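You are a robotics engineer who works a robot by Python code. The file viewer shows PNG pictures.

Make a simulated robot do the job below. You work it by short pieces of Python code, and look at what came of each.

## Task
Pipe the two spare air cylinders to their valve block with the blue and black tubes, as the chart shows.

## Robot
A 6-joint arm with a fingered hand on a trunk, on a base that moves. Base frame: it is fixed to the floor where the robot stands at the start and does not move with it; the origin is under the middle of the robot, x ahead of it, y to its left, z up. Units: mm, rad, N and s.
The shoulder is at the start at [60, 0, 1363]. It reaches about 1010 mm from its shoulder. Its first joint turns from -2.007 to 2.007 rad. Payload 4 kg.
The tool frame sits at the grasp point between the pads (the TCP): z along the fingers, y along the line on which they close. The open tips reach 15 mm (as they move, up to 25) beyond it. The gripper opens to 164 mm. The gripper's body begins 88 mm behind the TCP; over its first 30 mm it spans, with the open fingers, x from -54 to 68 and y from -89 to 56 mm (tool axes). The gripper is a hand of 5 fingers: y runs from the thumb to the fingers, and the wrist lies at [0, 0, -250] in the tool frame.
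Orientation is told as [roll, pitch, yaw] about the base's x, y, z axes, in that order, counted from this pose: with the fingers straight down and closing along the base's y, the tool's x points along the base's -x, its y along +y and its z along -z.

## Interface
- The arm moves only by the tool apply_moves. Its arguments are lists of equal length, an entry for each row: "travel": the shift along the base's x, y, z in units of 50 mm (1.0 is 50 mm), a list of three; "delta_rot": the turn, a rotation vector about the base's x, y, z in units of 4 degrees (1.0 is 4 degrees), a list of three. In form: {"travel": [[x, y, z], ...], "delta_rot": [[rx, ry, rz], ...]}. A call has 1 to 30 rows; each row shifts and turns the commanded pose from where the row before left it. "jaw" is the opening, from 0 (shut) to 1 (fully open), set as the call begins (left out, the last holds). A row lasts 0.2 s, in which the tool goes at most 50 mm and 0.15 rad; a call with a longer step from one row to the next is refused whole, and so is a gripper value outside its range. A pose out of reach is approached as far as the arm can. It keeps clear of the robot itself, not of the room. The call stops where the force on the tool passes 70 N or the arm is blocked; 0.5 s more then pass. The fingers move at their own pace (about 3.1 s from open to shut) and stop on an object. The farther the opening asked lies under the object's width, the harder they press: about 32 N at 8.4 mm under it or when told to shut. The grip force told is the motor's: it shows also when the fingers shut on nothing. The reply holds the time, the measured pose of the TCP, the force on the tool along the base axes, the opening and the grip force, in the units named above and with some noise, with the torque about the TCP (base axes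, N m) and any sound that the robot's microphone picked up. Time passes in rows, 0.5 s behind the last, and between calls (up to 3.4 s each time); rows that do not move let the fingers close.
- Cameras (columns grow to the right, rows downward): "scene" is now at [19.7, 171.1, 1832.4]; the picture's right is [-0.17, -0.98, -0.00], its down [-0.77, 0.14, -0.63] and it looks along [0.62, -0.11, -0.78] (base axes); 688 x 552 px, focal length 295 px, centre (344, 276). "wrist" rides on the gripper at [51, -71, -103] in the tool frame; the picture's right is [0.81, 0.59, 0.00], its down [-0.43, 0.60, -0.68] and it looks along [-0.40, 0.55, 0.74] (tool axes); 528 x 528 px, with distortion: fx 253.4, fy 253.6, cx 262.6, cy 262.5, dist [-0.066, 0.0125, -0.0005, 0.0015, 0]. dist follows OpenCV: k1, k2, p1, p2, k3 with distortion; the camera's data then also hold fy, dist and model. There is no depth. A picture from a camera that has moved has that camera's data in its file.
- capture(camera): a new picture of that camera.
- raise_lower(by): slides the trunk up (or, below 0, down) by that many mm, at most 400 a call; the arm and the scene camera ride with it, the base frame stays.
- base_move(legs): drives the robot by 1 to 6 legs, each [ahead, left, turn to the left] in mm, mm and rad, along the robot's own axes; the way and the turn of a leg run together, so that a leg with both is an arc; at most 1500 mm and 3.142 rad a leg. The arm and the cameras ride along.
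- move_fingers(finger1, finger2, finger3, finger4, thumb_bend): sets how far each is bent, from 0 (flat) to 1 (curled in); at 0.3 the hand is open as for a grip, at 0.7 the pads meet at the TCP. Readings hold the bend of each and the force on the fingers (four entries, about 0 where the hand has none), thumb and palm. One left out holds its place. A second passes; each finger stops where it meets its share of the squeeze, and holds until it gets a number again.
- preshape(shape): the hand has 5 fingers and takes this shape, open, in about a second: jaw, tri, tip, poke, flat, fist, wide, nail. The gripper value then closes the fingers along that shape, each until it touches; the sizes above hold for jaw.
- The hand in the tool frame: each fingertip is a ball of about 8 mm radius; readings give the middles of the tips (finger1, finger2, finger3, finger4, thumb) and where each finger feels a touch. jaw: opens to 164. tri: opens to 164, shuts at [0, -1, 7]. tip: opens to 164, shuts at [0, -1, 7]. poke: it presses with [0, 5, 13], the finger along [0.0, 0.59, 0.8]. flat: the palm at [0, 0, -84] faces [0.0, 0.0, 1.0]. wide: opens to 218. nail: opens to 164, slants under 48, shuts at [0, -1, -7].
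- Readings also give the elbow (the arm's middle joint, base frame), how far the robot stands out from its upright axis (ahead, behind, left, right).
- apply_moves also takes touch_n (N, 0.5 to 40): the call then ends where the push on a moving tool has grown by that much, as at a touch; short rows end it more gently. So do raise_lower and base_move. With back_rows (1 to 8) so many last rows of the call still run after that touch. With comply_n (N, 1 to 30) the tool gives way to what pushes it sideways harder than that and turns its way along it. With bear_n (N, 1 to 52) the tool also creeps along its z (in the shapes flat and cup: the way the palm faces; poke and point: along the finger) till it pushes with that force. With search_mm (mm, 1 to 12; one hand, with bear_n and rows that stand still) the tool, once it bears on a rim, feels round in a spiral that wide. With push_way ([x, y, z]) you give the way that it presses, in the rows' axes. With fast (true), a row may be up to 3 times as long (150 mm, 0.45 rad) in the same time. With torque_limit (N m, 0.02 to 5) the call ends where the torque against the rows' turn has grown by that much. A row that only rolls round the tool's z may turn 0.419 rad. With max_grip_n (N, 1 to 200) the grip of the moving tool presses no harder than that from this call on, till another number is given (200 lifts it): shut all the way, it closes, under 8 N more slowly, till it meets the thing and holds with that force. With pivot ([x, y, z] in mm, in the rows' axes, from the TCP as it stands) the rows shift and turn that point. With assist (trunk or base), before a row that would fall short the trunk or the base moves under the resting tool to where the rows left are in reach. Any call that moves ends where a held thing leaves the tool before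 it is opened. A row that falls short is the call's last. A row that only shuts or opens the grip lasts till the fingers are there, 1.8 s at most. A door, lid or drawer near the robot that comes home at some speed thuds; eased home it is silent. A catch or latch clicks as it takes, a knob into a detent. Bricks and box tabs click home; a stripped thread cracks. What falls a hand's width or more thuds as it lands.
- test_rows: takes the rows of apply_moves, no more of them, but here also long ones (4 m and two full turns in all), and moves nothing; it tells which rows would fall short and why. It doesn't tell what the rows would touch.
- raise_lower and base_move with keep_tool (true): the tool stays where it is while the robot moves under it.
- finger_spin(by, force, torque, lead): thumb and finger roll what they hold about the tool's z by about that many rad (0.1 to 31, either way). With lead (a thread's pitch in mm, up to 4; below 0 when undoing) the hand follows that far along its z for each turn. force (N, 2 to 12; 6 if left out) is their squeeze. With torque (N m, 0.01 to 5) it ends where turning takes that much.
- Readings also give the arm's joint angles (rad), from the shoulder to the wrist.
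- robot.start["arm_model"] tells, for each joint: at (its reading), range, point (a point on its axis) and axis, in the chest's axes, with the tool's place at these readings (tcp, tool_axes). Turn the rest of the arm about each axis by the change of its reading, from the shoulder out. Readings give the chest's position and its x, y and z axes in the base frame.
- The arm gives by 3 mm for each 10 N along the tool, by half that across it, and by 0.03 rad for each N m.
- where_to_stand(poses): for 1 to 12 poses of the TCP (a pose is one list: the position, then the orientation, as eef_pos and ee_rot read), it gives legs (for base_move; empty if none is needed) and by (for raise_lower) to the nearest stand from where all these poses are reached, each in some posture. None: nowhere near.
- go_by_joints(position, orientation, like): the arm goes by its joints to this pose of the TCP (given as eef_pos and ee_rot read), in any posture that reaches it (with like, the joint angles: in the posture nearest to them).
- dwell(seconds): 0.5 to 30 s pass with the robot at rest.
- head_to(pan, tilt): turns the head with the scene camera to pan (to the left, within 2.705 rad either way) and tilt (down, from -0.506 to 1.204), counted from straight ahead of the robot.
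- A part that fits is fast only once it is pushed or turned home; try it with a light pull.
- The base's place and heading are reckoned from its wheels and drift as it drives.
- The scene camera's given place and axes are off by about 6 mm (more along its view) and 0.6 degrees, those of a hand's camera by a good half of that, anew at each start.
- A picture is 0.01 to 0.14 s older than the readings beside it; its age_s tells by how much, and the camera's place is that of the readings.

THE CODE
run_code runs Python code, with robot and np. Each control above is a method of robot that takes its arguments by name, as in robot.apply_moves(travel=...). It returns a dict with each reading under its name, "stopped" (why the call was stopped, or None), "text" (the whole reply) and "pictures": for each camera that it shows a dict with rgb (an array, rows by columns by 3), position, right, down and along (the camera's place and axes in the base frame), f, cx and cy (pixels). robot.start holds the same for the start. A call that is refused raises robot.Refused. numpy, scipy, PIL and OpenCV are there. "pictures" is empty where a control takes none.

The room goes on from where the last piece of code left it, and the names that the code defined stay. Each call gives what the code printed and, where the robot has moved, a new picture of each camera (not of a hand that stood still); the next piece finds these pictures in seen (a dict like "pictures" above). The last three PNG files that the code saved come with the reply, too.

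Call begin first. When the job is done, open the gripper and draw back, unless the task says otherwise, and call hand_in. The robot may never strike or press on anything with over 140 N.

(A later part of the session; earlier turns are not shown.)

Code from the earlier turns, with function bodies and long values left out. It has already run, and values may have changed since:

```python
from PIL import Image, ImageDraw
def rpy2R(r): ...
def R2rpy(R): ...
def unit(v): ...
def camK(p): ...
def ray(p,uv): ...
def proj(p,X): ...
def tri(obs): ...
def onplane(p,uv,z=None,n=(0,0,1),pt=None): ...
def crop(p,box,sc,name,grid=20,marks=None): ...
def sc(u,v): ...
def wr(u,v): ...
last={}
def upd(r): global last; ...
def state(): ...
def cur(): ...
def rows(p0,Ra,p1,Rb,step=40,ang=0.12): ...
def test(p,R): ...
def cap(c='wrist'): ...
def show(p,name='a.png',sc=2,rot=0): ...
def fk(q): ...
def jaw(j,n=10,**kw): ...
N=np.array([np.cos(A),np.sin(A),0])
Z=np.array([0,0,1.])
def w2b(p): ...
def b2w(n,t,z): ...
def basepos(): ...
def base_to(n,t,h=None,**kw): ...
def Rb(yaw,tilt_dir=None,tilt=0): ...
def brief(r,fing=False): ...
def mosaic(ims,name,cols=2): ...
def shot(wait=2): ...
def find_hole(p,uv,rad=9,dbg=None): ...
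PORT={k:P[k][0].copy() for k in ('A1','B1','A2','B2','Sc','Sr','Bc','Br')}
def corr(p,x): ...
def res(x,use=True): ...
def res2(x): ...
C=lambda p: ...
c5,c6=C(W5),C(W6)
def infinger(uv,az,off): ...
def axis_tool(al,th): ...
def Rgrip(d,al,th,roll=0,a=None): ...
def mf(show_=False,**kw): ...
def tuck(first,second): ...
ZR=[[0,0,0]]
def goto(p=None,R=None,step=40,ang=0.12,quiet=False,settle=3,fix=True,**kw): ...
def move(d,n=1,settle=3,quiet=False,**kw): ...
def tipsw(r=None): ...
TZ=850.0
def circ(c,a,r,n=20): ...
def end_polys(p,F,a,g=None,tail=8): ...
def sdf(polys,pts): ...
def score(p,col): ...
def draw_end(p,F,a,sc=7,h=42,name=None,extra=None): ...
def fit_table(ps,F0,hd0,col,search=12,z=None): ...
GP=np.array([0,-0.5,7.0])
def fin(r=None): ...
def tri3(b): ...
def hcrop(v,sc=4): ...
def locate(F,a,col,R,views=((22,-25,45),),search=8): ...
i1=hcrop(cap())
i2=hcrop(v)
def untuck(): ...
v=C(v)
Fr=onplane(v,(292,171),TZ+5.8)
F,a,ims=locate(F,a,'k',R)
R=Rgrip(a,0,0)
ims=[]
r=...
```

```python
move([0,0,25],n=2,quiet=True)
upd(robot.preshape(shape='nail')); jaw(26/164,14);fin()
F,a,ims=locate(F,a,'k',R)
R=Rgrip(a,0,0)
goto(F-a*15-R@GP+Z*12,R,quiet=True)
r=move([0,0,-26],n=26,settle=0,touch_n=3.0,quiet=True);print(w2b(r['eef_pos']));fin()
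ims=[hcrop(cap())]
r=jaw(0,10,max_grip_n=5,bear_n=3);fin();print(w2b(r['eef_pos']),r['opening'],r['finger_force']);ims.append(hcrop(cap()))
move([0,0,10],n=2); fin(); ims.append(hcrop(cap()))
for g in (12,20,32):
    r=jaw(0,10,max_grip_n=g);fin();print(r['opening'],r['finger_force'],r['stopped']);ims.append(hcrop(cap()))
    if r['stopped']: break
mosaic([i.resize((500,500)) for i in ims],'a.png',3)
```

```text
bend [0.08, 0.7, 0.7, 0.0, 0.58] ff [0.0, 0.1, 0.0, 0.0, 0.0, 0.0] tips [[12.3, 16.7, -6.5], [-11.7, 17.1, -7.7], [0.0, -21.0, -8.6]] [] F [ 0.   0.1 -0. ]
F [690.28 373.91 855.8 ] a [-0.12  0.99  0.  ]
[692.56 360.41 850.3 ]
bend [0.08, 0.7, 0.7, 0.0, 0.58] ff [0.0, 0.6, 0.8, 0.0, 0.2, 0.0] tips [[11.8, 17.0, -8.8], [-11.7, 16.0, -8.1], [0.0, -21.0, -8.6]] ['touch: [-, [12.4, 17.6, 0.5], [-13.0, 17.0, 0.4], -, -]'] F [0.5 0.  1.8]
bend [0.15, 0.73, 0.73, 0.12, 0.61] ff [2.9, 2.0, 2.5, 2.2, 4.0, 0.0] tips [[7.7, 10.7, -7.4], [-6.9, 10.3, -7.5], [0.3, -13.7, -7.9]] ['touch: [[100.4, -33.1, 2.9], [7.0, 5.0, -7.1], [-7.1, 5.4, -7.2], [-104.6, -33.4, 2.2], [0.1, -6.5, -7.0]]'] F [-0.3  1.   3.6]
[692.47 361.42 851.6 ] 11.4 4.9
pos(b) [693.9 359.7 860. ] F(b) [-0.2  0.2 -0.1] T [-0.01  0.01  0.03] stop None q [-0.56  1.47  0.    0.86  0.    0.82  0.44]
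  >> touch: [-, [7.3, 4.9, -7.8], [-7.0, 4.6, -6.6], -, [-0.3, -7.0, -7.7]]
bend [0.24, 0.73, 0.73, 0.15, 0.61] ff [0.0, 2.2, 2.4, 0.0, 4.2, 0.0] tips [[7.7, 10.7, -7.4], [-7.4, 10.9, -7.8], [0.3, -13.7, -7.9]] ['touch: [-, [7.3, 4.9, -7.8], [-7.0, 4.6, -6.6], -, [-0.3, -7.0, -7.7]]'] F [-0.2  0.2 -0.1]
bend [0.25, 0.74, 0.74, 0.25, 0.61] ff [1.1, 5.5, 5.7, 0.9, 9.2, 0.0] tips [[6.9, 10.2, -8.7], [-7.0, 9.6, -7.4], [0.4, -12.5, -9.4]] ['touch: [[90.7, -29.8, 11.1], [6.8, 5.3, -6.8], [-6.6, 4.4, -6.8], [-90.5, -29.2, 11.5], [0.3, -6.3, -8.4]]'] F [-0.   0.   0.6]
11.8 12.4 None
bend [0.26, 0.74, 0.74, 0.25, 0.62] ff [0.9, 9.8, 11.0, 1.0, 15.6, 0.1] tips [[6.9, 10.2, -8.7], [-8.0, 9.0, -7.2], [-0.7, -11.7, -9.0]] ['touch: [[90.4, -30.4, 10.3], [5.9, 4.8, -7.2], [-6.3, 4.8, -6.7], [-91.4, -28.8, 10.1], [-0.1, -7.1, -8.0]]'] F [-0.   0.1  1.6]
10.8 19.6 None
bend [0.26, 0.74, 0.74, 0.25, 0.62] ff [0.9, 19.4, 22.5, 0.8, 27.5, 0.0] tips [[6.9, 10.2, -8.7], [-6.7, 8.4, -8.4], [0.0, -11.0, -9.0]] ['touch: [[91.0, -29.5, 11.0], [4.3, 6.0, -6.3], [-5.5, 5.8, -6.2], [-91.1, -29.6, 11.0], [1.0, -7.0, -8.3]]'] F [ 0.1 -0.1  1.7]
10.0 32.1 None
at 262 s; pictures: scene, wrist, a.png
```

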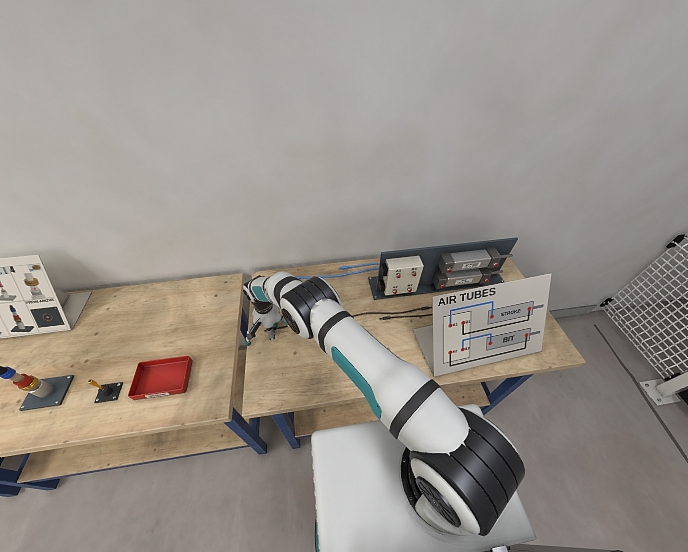

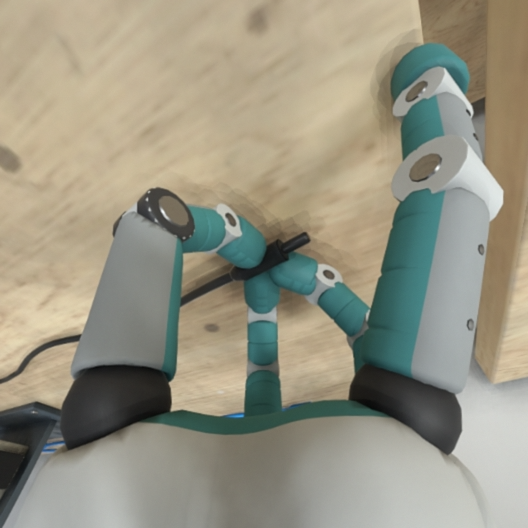

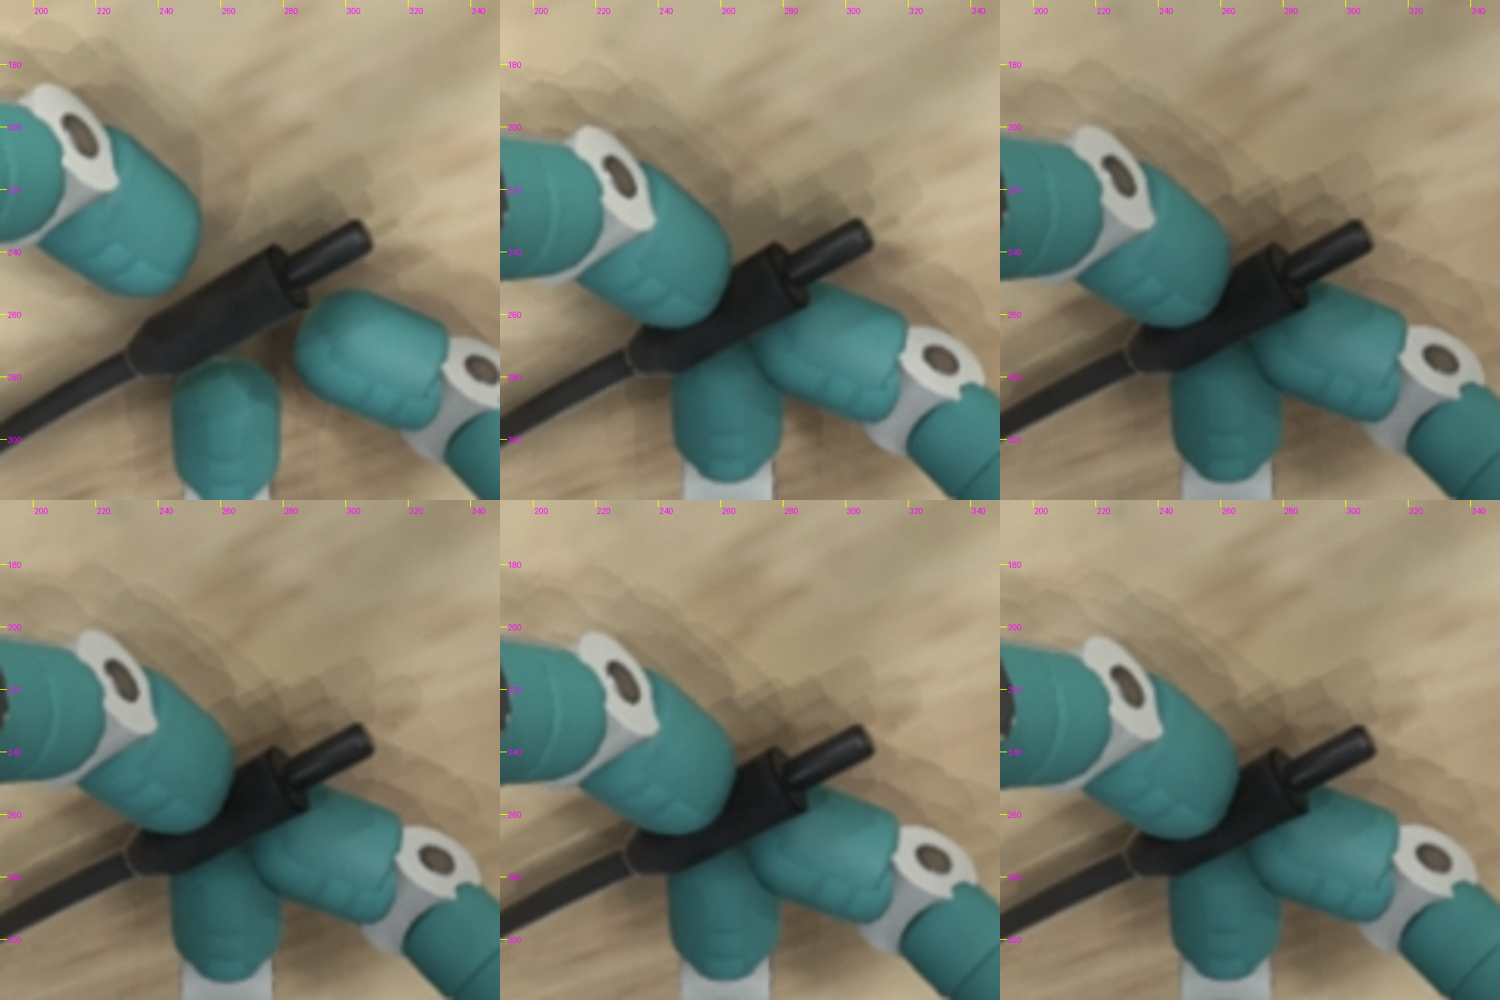

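```python
r=jaw(0,4,max_grip_n=20);fin()
r=mf(finger1=0.0,finger4=0.0);fin();print(r['shape'],r['stopped'])
r=upd(robot.dwell(seconds=3));fin()
if r['finger forces'][4]>5:
    p,R=cur()
    goto(b2w(640,380,1100),R,step=20); fin(); v=shot()
    crop(cap('scene'),(200,200,500,420),4,'b.png')
```

```text
bend [0.26, 0.74, 0.74, 0.25, 0.62] ff [0.9, 13.9, 16.1, 1.0, 19.8, 0.0] tips [[6.9, 9.8, -7.9], [-7.2, 9.2, -8.3], [-0.1, -12.3, -8.5]] ['touch: [[91.4, -30.1, 10.6], [3.7, 5.8, -6.9], [-4.5, 4.8, -6.2], [-90.3, -30.2, 10.4], [0.4, -7.3, -7.6]]'] F [ 0.3 -0.3  1.7]
bend [0.06, 0.74, 0.74, 0.09, 0.62] ff [0.0, 10.1, 11.4, 0.0, 15.0, 0.0] tips [[6.9, 9.8, -7.9], [-7.2, 9.8, -8.0], [-0.1, -12.3, -8.5]] ['touch: [-, [5.1, 6.0, -5.7], [-5.9, 7.5, -6.1], -, [-0.6, -7.2, -8.4]]'] F [-0.1 -0.3  0.6]
fingers None
bend [0.0, 0.74, 0.74, 0.06, 0.62] ff [0.0, 10.2, 11.4, 0.0, 15.1, 0.0] tips [[6.9, 9.8, -7.9], [-7.2, 9.8, -8.0], [-0.1, -12.3, -8.5]] ['touch: [-, [4.9, 6.5, -6.2], [-4.7, 5.8, -5.3], -, [-0.1, -6.4, -7.9]]'] F [ 0.   0.  -0.2]
pos(b) [ 639.6  379.4 1099. ] F(b) [ 0.1  0.1 -0.1] T [ 0.08  0.01 -0.01] stop None q [-0.63  0.87  0.    1.34  0.    0.93  0.5 ]
  >> touch: [-, [5.3, 5.5, -5.4], [-5.5, 6.1, -5.5], -, [0.3, -6.5, -7.6]]
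bend [0.0, 0.74, 0.74, 0.06, 0.62] ff [0.0, 10.5, 11.7, 0.1, 15.0, 0.0] tips [[6.9, 9.8, -7.9], [-7.2, 9.8, -8.0], [0.2, -11.9, -9.3]] ['touch: [-, [5.3, 5.5, -5.4], [-5.5, 6.1, -5.5], -, [0.3, -6.5, -7.6]]'] F [ 0.1  0.1 -0.1]
at 271 s; pictures: scene, wrist, b.png
```

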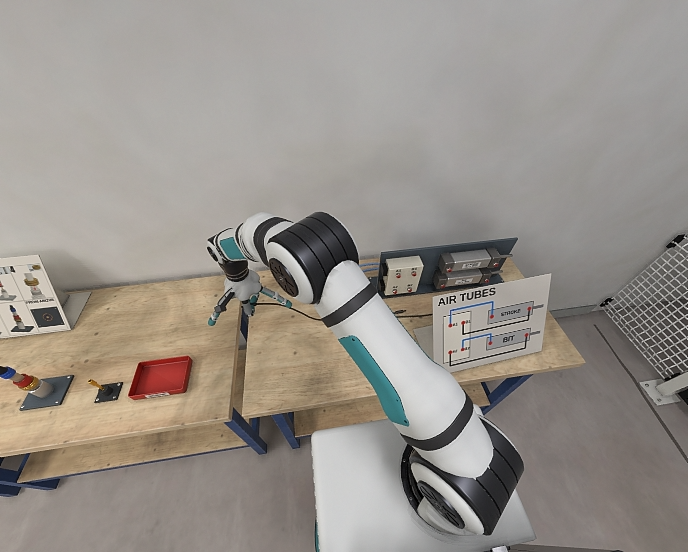

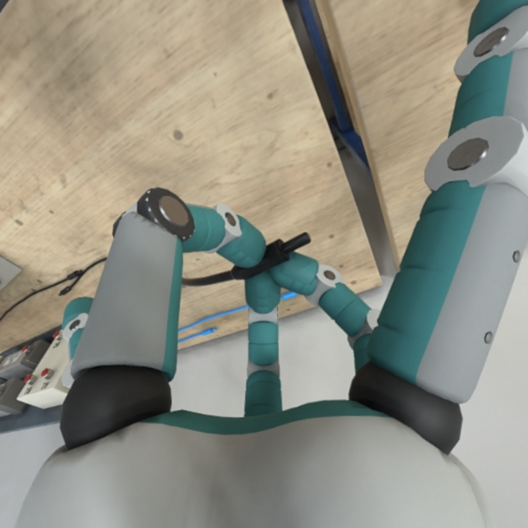

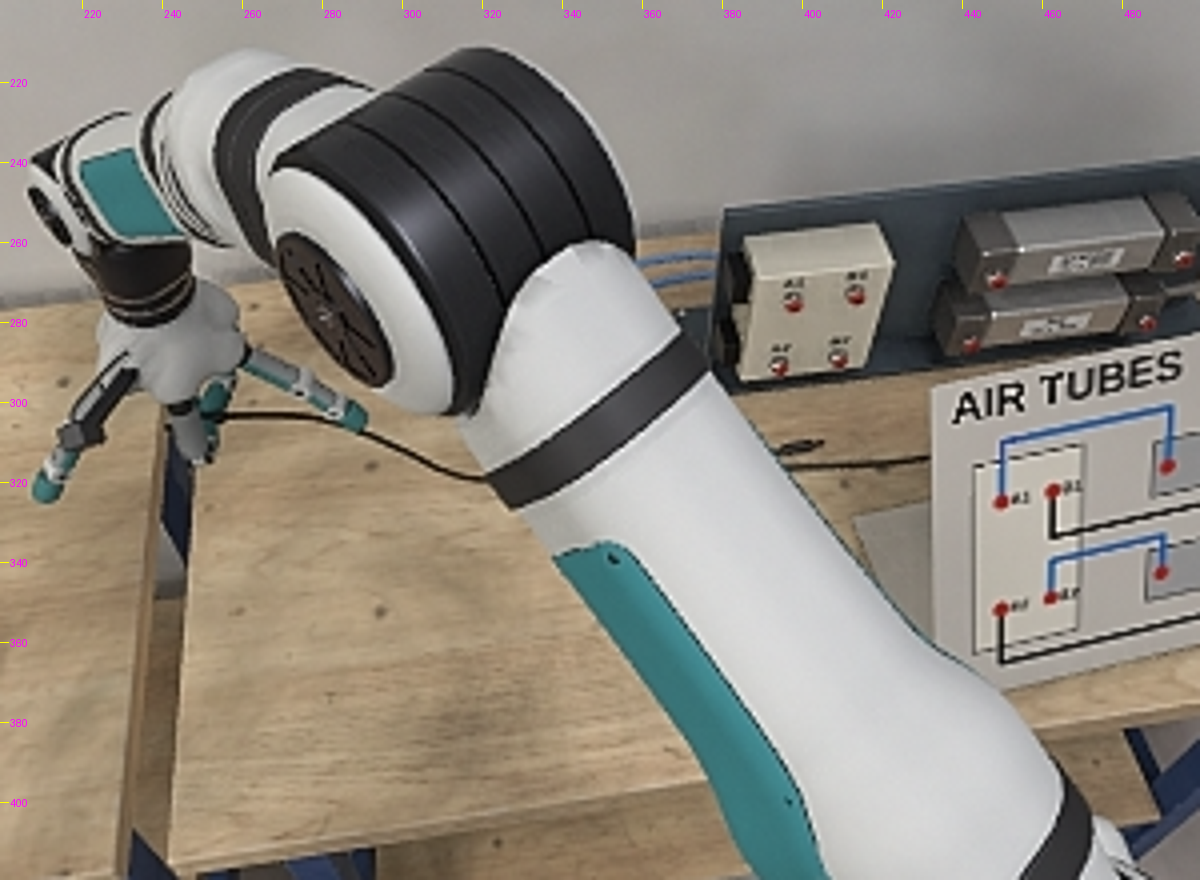

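```python
R=Rgrip(b2w(-0.3,0.95,0),0,0)
goto(b2w(520,400,1000),R,step=20,quiet=True)
goto(b2w(520,400,862),R,step=20); fin()
ims=[hcrop(cap(),3)]
for b in (0.73,0.72,0.71):
    r=mf(finger2=b);fin();ims.append(hcrop(cap(),3))
    if r['finger forces'][4]<2: break
mosaic(ims,'a.png',2)
```

```text
pos(b) [522.  400.3 863.5] F(b) [ 0.1  0.3 -0. ] T [-0.03  0.01 -0.02] stop None q [-0.78  1.21  0.    1.45 -0.01  0.49  0.48]
  >> touch: [-, [5.1, 5.7, -5.6], [-5.2, 6.4, -5.8], -, [-0.5, -6.8, -8.4]]
bend [0.0, 0.74, 0.74, 0.06, 0.62] ff [0.1, 10.4, 11.8, 0.0, 15.0, 0.1] tips [[6.9, 9.8, -7.9], [-7.2, 9.8, -8.0], [0.2, -11.9, -9.3]] ['touch: [-, [5.1, 5.7, -5.6], [-5.2, 6.4, -5.8], -, [-0.5, -6.8, -8.4]]'] F [ 0.1  0.3 -0. ]
bend [0.0, 0.71, 0.73, 0.0, 0.62] ff [0.0, 7.3, 7.0, 0.1, 13.3, 0.1] tips [[6.9, 12.8, -2.3], [-7.0, 11.1, -6.8], [-0.1, -10.8, -9.0]] ['touch: [-, [5.7, 7.1, -3.2], [-4.2, 7.1, -5.3], -, [0.9, -6.0, -4.9]]'] F [-0.2 -0.1 -0.1]
bend [0.0, 0.7, 0.73, 0.03, 0.97] ff [0.0, 4.6, 8.4, 0.0, 12.5, 0.0] tips [[8.1, 8.6, 2.9], [-5.5, 12.9, -7.3], [-0.2, -9.1, -9.8]] ['touch: [-, [7.1, 7.2, 3.6], [-6.4, 7.1, -6.3], -, [-0.3, -4.1, -5.8]]'] F [0.  0.1 0.1]
bend [0.0, 0.7, 0.72, 0.03, 0.97] ff [0.0, 11.7, 10.4, 0.0, 11.3, 0.0] tips [[4.6, 7.9, 4.4], [-5.4, 14.5, -7.2], [-0.2, -9.1, -9.8]] ['touch: [-, [4.8, 6.6, 8.0], [-4.4, 8.7, -4.7], -, [-1.6, -3.3, -6.2]]'] F [-0.5  1.6  4.2]
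at 280 s; pictures: scene, wrist, a.png
```

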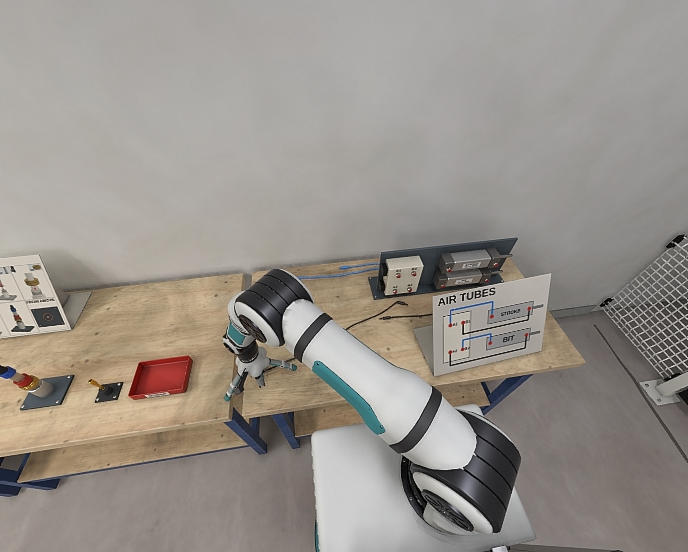

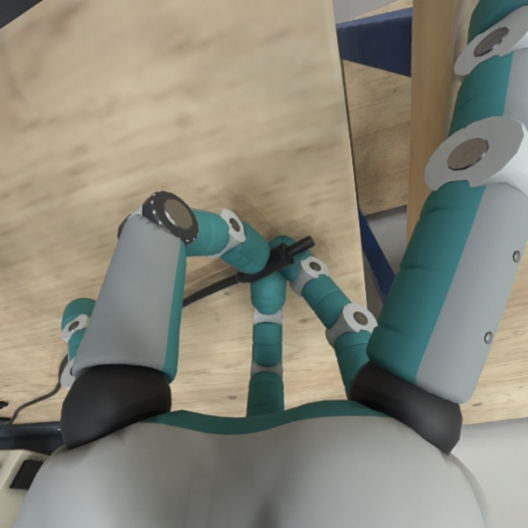

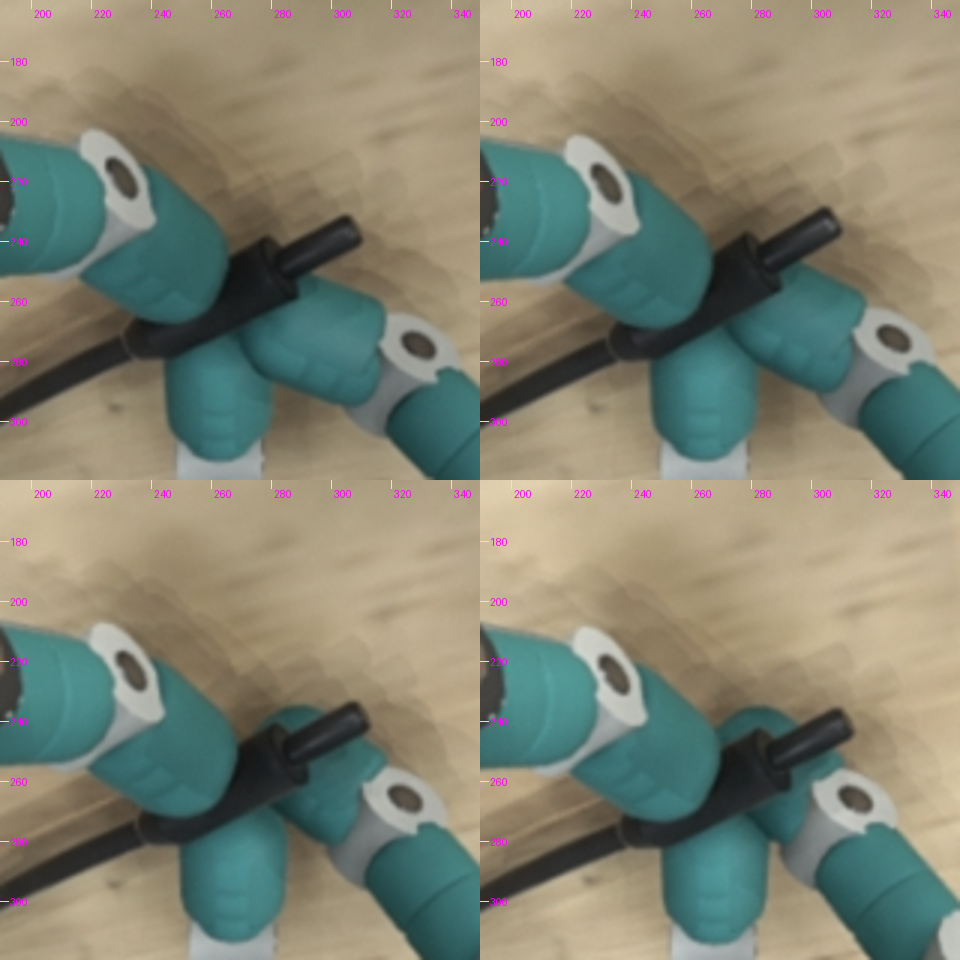

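```python
def fin(r=None,all_=False):
    r=r or last
    t=[l for l in r['text'].split('\n') if l.startswith('touch')]
    print('t',r['clock'],'bend',r['bend'],'ff',r['finger forces'],'tips',r['fingertips'] if all_ else [r['fingertips'][i] for i in (1,2,4)],t,'F',w2b(r.get('mean force',r['contact_force'])).round(1),r['stopped'] or '')
r=upd(robot.apply_moves(travel=[[0,0,0.002]]*5,delta_rot=ZR*5,jaw=30/164));fin();print(r['shape'])
move([0,0,60],n=4)
upd(robot.preshape(shape='nail'));jaw(40/164,12);fin(all_=True)
print('--tuck finger1')
for i in range(5): mf(finger1=1.0);fin(all_=True)
ims=[hcrop(cap(),3)]
print('--close by numbers')
for b in (0.70,0.74,0.78):
    mf(finger2=b,finger3=b,thumb_bend=b);fin(all_=True);ims.append(hcrop(cap(),3))
mosaic(ims,'a.png',2)
```

```text
t 282.6 bend [0.0, 0.68, 0.68, 0.0, 0.57] ff [0.1, 0.0, 0.0, 0.0, 0.0, 0.1] tips [[14.0, 18.7, -7.1], [-13.3, 19.5, -7.2], [-0.3, -23.0, -6.6]] [] F [ 0.4 -0.7  0.2] 
nail
pos(b) [521.8 401.3 921.3] F(b) [-0.   0.4  0.3] T [0.   0.   0.01] stop None q [-0.78  1.06  0.    1.54 -0.    0.54  0.48]
t 289.9 bend [0.0, 0.65, 0.65, 0.0, 0.54] ff [0.0, 0.1, 0.0, 0.0, 0.0, 0.0] tips [[113.1, -37.2, -11.2], [15.7, 22.4, -7.8], [-16.3, 22.4, -8.9], [-113.3, -36.6, -10.8], [-0.4, -27.1, -8.1]] [] F [ 0.1 -0.1 -0.1] 
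--tuck finger1
t 291.2 bend [0.32, 0.65, 0.65, 0.0, 0.54] ff [0.0, 0.1, 0.0, 0.1, 0.0, 0.0] tips [[80.0, -26.0, 9.6], [15.7, 22.4, -7.8], [-16.3, 22.4, -8.9], [-113.3, -36.6, -10.8], [-0.4, -27.1, -8.1]] [] F [-0.1 -0.1 -0.1] 
t 292.5 bend [0.5, 0.65, 0.65, 0.0, 0.54] ff [0.0, 0.0, 0.0, 0.0, 0.0, 0.1] tips [[41.8, -14.2, 16.4], [15.7, 22.4, -7.8], [-16.3, 22.4, -8.9], [-113.3, -36.6, -10.8], [-0.4, -27.1, -8.1]] [] F [ 0.1 -0.2  0.2] 
t 293.8 bend [0.74, 0.65, 0.65, 0.0, 0.51] ff [0.0, 0.0, 0.0, 0.1, 0.0, 0.0] tips [[0.9, 0.7, 0.6], [15.7, 22.4, -7.8], [-16.3, 22.4, -8.9], [-113.3, -36.6, -10.8], [-0.4, -27.1, -8.1]] [] F [-0.1 -0.1 -0.1] 
t 295.1 bend [0.89, 0.65, 0.65, 0.0, 0.51] ff [0.0, 0.0, 0.1, 0.1, 0.1, 0.1] tips [[-20.1, 6.7, -24.2], [15.7, 22.4, -7.8], [-16.3, 22.4, -8.9], [-113.3, -36.6, -10.8], [-0.4, -27.1, -8.1]] [] F [ 0.1 -0.1 -0.1] 
t 296.4 bend [0.96, 0.65, 0.65, 0.0, 0.51] ff [0.0, 0.0, 0.1, 0.0, 0.0, 0.1] tips [[-20.2, 7.5, -39.0], [15.7, 22.4, -7.8], [-16.3, 22.4, -8.9], [-113.3, -36.6, -10.8], [-0.4, -27.1, -8.1]] [] F [-0.2 -0.1  0. ] 
--close by numbers
t 297.7 bend [1.0, 0.72, 0.72, 0.0, 0.69] ff [0.1, 0.0, 0.1, 0.0, 0.0, 0.0] tips [[-19.8, 7.4, -46.9], [7.1, 10.4, -4.0], [-6.8, 9.7, -3.8], [-113.3, -36.6, -10.8], [-0.6, -7.4, 4.0]] [] F [ 0.1  0.2 -0.3] 
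t 299.0 bend [1.0, 0.72, 0.72, 0.0, 0.7] ff [0.0, 0.0, 0.0, 0.0, 0.0, 0.1] tips [[-19.8, 7.4, -46.9], [6.2, 3.4, 2.0], [-6.6, 2.2, 2.1], [-113.3, -36.6, -10.8], [0.0, -6.8, 6.1]] [] F [-0.1 -0.1 -0.2] 
t 300.0 bend [1.0, 0.73, 0.73, 0.0, 0.71] ff [0.0, 0.0, 0.0, 0.0, 0.0, 0.0] tips [[-19.8, 7.4, -46.9], [6.2, 1.0, 0.9], [-5.9, 0.7, 1.4], [-113.3, -36.6, -10.8], [0.0, -6.8, 6.1]] [] F [-0.1 -0.2  0.1]
at 300 s; pictures: scene, wrist, a.png
```

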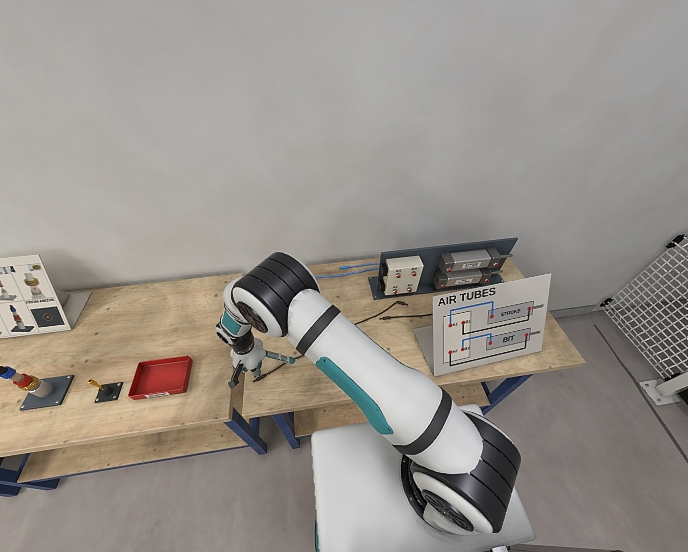

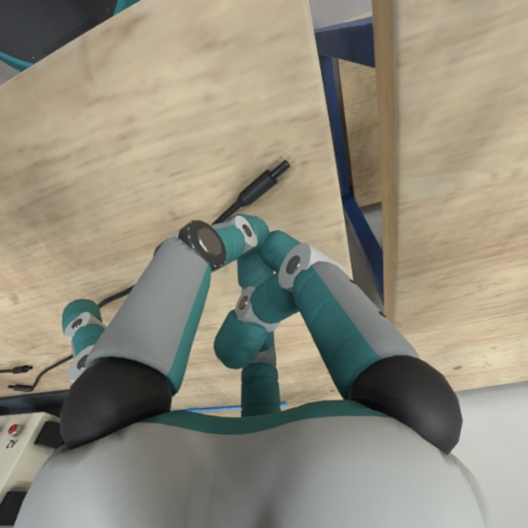

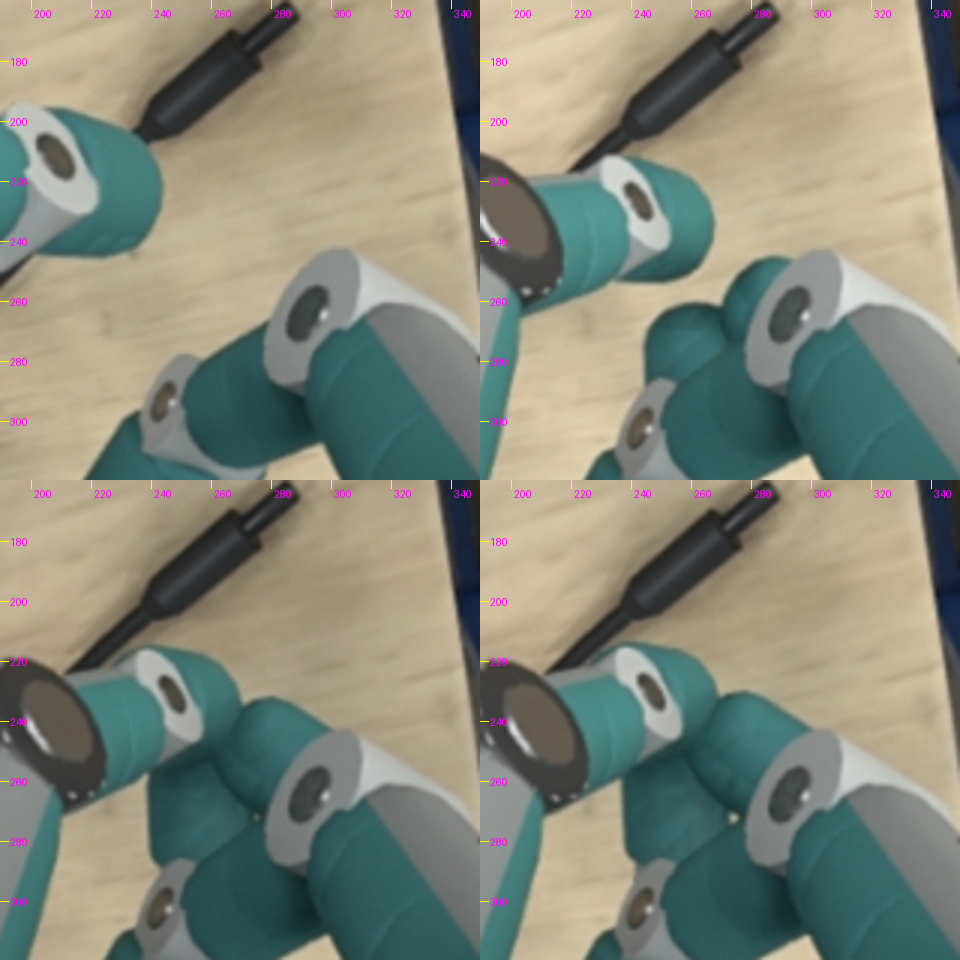

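```python
mf(finger2=0.55,finger3=0.55,thumb_bend=0.55);mf(finger1=0.3);mf(finger1=0.3)
upd(robot.preshape(shape='nail'));jaw(26/164,12);fin(all_=True)
def tuck1(f,val=1.0,thr=0.985):
    for i in range(9):
        r=mf(**{f:val})
        if r['bend'][int(f[-1])-1]>=min(val,1.0)-(1-thr): break
    return r
tuck1('finger1');mf(finger1=1.0);fin(all_=True)
r1=robot.apply_moves(travel=[[0,0,0.002]],delta_rot=ZR,jaw=8/164)
r2=robot.move_fingers(finger1=1.0)
fin(r1,True);fin(r2,True);print(r1['pictures'].keys())
mf(finger1=1.0);fin(all_=True)
```

```text
t 309.8 bend [0.0, 0.7, 0.7, 0.0, 0.58] ff [0.1, 0.0, 0.0, 0.0, 0.0, 0.1] tips [[112.2, -36.7, -10.0], [13.0, 16.9, -6.5], [-12.0, 16.4, -7.0], [-113.3, -36.6, -10.8], [-0.4, -21.4, -6.1]] [] F [-0.1 -0.  -0.1] 
t 317.1 bend [1.0, 0.7, 0.7, 0.0, 0.58] ff [0.1, 0.0, 0.0, 0.0, 0.0, 0.0] tips [[-20.1, 6.4, -47.4], [13.0, 16.9, -6.5], [-12.0, 16.4, -7.0], [-113.3, -36.6, -10.8], [-0.4, -21.4, -6.1]] [] F [-0.  -0.   0.2] 
t 318.2 bend [0.0, 0.73, 0.73, 0.0, 0.54] ff [0.0, 0.1, 0.0, 0.0, 0.0, 0.1] tips [[113.1, -37.1, -11.2], [8.2, 9.8, -7.8], [-8.2, 10.8, -6.8], [-112.9, -35.5, -9.8], [0.1, -27.2, -7.1]] [] F [ 0.2 -0.7 -0.3] 
t 319.8 bend [0.31, 0.73, 0.73, 0.0, 0.6] ff [0.1, 0.0, 0.0, 0.0, 0.1, 0.1] tips [[81.8, -26.0, 9.3], [6.7, 10.2, -7.9], [-8.2, 10.8, -6.8], [-111.8, -35.5, -10.2], [-0.4, -15.9, -7.3]] [] F [-0.1 -0.2  0.1] 
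dict_keys([])
t 321.1 bend [0.51, 0.73, 0.73, 0.0, 0.6] ff [0.0, 0.0, 0.0, 0.0, 0.1, 0.0] tips [[39.8, -12.7, 12.8], [6.7, 10.2, -7.9], [-8.2, 10.8, -6.8], [-111.8, -35.5, -10.2], [-0.4, -15.9, -7.3]] [] F [-0.1  0.  -0.3]
at 321 s; pictures: scene, wrist
```

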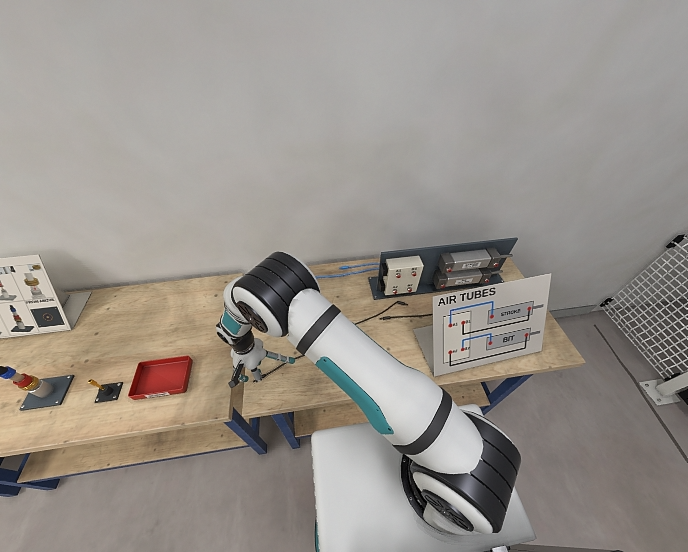

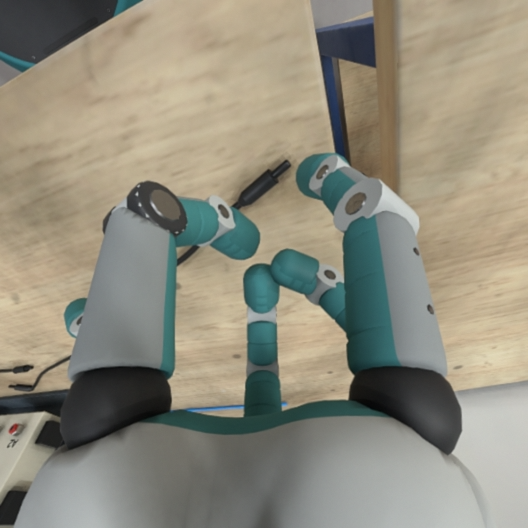

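```python
upd(robot.preshape(shape='wide'));jaw(1.0,10)
goto(b2w(560,300,1150),Rb(-90),quiet=True)
G=[]
goto(b2w(600,50,1100),Rb(-75),quiet=True);G.append(C(shot(1)))
goto(b2w(640,-80,1250),Rb(-100,-90,10),quiet=True);G.append(C(shot(1)))
for p_,r_ in (((680,-250,1250),(-100,-90,10)),((660,-330,1250),(-54,0,0))):
    tx=test(b2w(*p_),Rb(*r_));print(tx[:100])
    if tx.startswith('every'): goto(b2w(*p_),Rb(*r_),quiet=True);G.append(C(shot(1)))
mosaic([Image.fromarray(g['rgb']).rotate(180).resize((792,792),Image.BICUBIC) for g in G],'a.png')
```

```text
every row is in reach
fingertips at the last pose, as now bent (base frame): [[677.0, -59.0, 1240.0]
every row is in reach
fingertips at the last pose, as now bent (base frame): [[593.0, -196.0, 1260.0
at 340 s; pictures: scene, wrist, a.png
```

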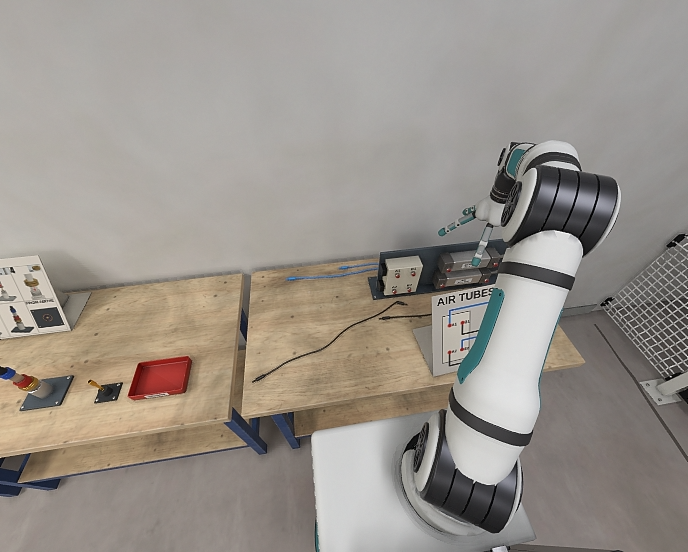

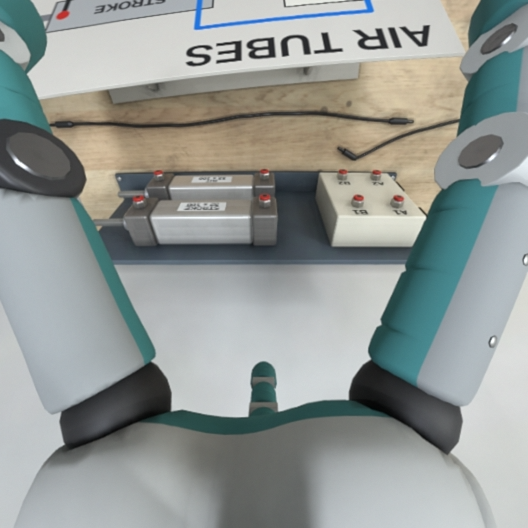

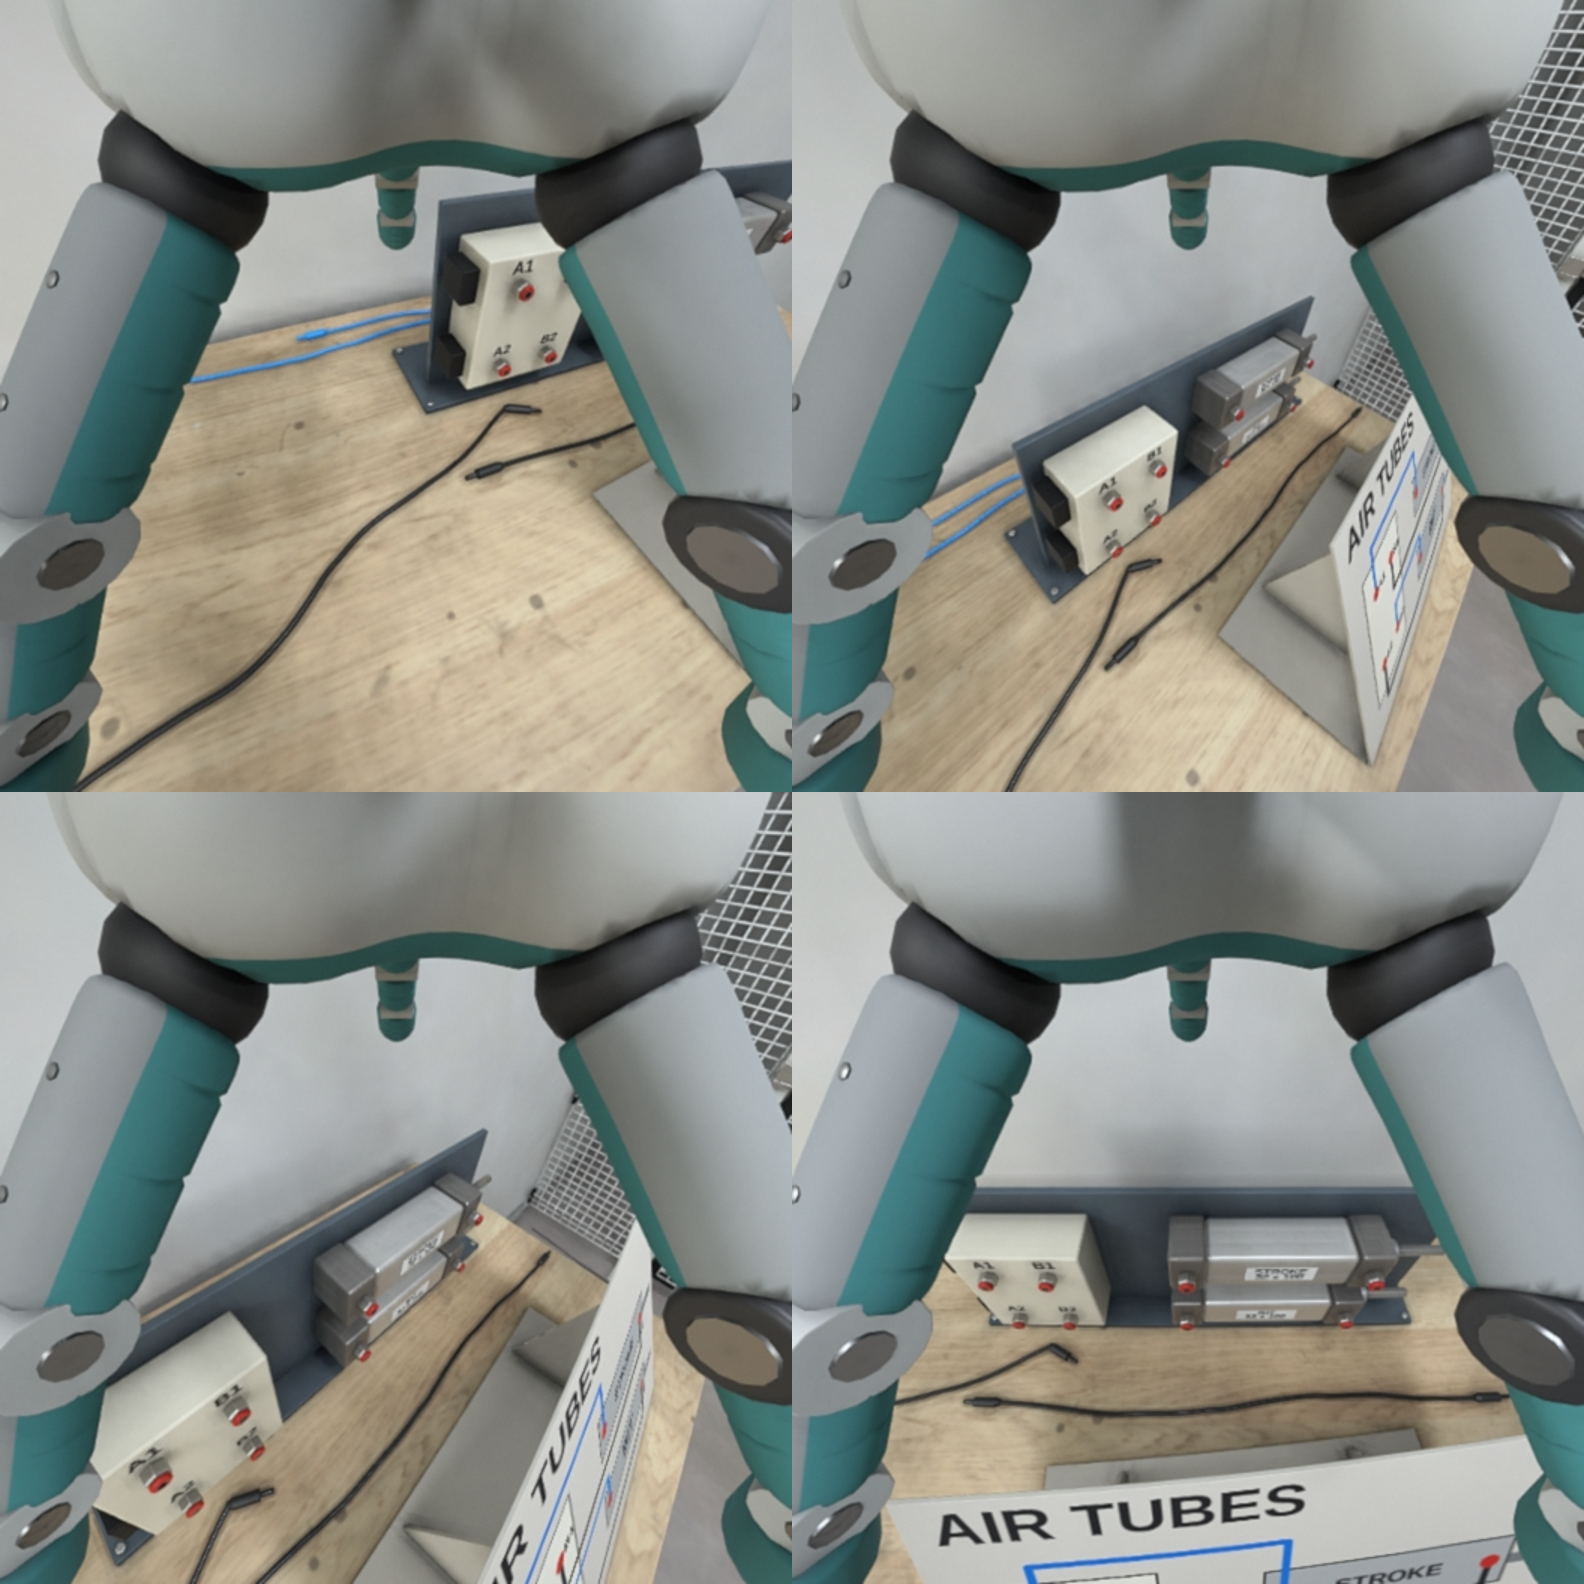

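```python
def g(i,u,v):  # mosaic coords -> picture
    u-=792*(i%2);v-=792*(i//2);return (G[i],(527.5-u/1.5,527.5-v/1.5))
def T_(n,*o):
    X,e=tri([g(*x) for x in o]);print(n,w2b(X).round(1),e);return X
for k in ('Sc','Bc','B1','A1'): 
    h=find_hole(G[3],proj(G[3],PORT[k]));print(k,h,proj(G[3],PORT[k]))
for k,z in (('Sr',1021.5),('Br',926.3)):
    X0=b2w(744.5,-512,z);h=find_hole(G[3],proj(G[3],X0),12);print(k,h)
    X=onplane(G[3],h,n=N,pt=b2w(744.3,0,0));print(w2b(X))
T_('Sr',(3,1377,1284),(2,478,1219),(1,1310,364))
T_('Br',(3,1347,1324),(2,461,1267),(1,1293,408))
T_('block TRfront',(3,1089,1242),(2,265,1359),(1,1177,430))
T_('block TRback',(3,1086,1214),(2,233,1312),(1,1146,405))
T_('capS top left front',(3,1171,1247),(2,345,1296),(1,1221,398))
T_('capS top left back',(3,1172,1216),(2,315,1266),(1,1197,378))
T_('panel TR',(2,484,1129),(1,1310,296))
T_('rod end S',(2,490,1179),(1,1314,337))
T_('chart TL',(3,887,1500),(1,1329,549))
T_('gussetL rear',(3,1124,1473),(2,404,1529),(1,1264,586))
T_('gussetR rear',(3,1346,1446),(2,510,1352),(1,1334,476))
T_('chart base BL',(3,1045,1468),(1,1218,636),(0,594,495))
T_('chart base BR',(3,1416,1429),(2,529,1309))
T_('K2 right tip',(3,1507,1397),(2,548,1251),(1,1359,408))
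T_('K1 right tip',(3,1077,1362),(2,274,1491),(1,1162,561),(0,541,412))
T_('K1 right rear',(3,1052,1347),(2,229,1503),(1,1128,569),(0,503,408))
T_('K2 left tip',(3,963,1403),(1,1106,670),(0,467,479))
print('chart top edge',w2b(onplane(*g(3,1540,1432),1113)),'FL',w2b(onplane(*g(1,1370,766),851)))
print('solenoid',[w2b(tri([(c6,wr(*a_)),(c5,wr(*b_))])[0]) for a_,b_ in (((458,500),(547,382)),((470,495),(566,374)))])
print('table right back', w2b(onplane(*g(1,1308,374),850)),w2b(onplane(*g(2,571,1273),850)))
```

```text
Sc [264.23 194.96] [263.31 195.47]
Bc None [263.4  169.78]
B1 None [357.48 196.14]
A1 [395.11 198.55] [397.45 196.66]
Sr [137.34 196.49]
[ 744.3  -513.84 1019.45]
Br None
Traceback (most recent call last):
  File "code36", line 10, in <module>
    X=onplane(G[3],h,n=N,pt=b2w(744.3,0,0));print(w2b(X))
cv2.error: OpenCV(4.12.0) /io/opencv/modules/calib3d/src/undistort.dispatch.cpp:538: error: (-215:Assertion failed) npoints >= 0 && src.isContinuous() && (depth == CV_32F || depth == CV_64F) in function 'undistortPoints'
at 340 s; pictures: none, as the robot has not moved
```

```python
def T_(n,*o):
    X,e=tri([g(*x) for x in o]);print(n,w2b(X).round(1),e);return X
T_('Sr',(3,1377,1284),(2,478,1219),(1,1310,364))
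T_('Br',(3,1347,1324),(2,461,1267),(1,1293,408))
T_('Sc',(3,1186,1286),(2,370,1309),(1,1239,414))
T_('Bc',(3,1187,1325),(2,364,1356),(1,1226,463))
T_('block TRfront',(3,1089,1242),(2,265,1359),(1,1177,430))
T_('block TRback',(3,1086,1214),(2,233,1312),(1,1146,405))
T_('capS top left front',(3,1171,1247),(2,345,1296),(1,1221,398))
T_('capS top left back',(3,1172,1216),(2,315,1266),(1,1197,378))
T_('panel TR',(2,484,1129),(1,1310,296))
T_('rod end S',(2,490,1179),(1,1314,337))
T_('chart TL',(3,887,1500),(1,1329,549))
T_('gussetL rear',(3,1124,1473),(2,404,1529),(1,1264,586))
T_('gussetR rear',(3,1346,1446),(2,510,1352),(1,1334,476))
T_('chart base BL',(3,1045,1468),(1,1218,636),(0,594,495))
T_('chart base BR',(3,1416,1429),(2,529,1309))
T_('K2 right tip',(3,1507,1397),(2,548,1251),(1,1359,408))
T_('K1 right tip',(3,1077,1362),(2,274,1491),(1,1162,561),(0,541,412))
T_('K1 right rear',(3,1052,1347),(2,229,1503),(1,1128,569),(0,503,408))
T_('K2 left tip',(3,963,1403),(1,1106,670),(0,467,479))
print('chart top edge',w2b(onplane(*g(3,1540,1432),1113)),'FL',w2b(onplane(*g(1,1370,766),851)))
print('solenoid',[w2b(tri([(c6,wr(*a_)),(c5,wr(*b_))])[0]) for a_,b_ in (((458,500),(547,382)),((470,495),(566,374)))])
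print('table right back', w2b(onplane(*g(1,1308,374),850)),w2b(onplane(*g(2,571,1273),850)))
print('cap right top front',w2b(onplane(*g(3,1398,1243),n=N,pt=b2w(760,0,0))),'cap bottom',w2b(onplane(*g(2,348,1328),n=N,pt=b2w(760,0,0))))
crop(G[3],(110,150,290,260),7,'a.png')
```

```text
Sr [ 748.3 -515.3 1019.4] [0.6, 0.3, 0.4]
Br [ 747.2 -514.2  924.8] [0.3, 0.2, 0.1]
Sc [ 747.7 -325.3 1022.8] [0.2, 0.4, 0.2]
Bc [ 747.6 -325.3  926.7] [0.6, 0.5, 0.3]
block TRfront [ 769.8 -227.7 1045.6] [8.6, 7.6, 2.8]
block TRback [ 811.6 -223.5 1052.5] [0.9, 1.0, 0.4]
capS top left front [ 770.2 -309.6 1044.8] [4.8, 4.2, 0.6]
capS top left back [ 810.9 -309.6 1048. ] [1.9, 3.0, 0.8]
panel TR [ 827.8 -626.2 1072.8] [0.5, 0.4]
rod end S [ 787.6 -608.1 1013.9] [0.8, 0.7]
chart TL [ 575.2 -173.1 1114.8] [1.1, 0.7]
gussetL rear [ 610.  -256.4  857.3] [0.7, 1.4, 0.4]
gussetR rear [ 632.2 -506.4  850.3] [1.0, 1.0, 0.2]
chart base BL [ 613.9 -170.1  858.1] [0.3, 0.7, 0.6]
chart base BR [ 647.9 -601.3  837.9] [1.2, 0.9]
K2 right tip [ 679.6 -729.4  847.7] [0.8, 0.7, 0.6]
K1 right tip [ 726.6 -184.7  858.6] [0.7, 0.6, 0.7, 0.3]
K1 right rear [ 749.3 -146.8  855.4] [1.1, 0.3, 0.6, 1.2]
K2 left tip [676.8 -56.4 861.6] [0.5, 0.6, 0.6]
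chart top edge [ 603.65 -530.44 1113.  ] FL [ 423.53 -188.41  851.  ]
solenoid [array([774.55, -84.31, 908.62]), array([763.02, -87.72, 916.95])]
table right back [ 818.64 -741.63  850.  ] [ 626.   -713.79  850.  ]
cap right top front [ 760.   -517.27 1075.43] cap bottom [ 760.   -309.08  990.4 ]
at 340 s; pictures: a.png
```

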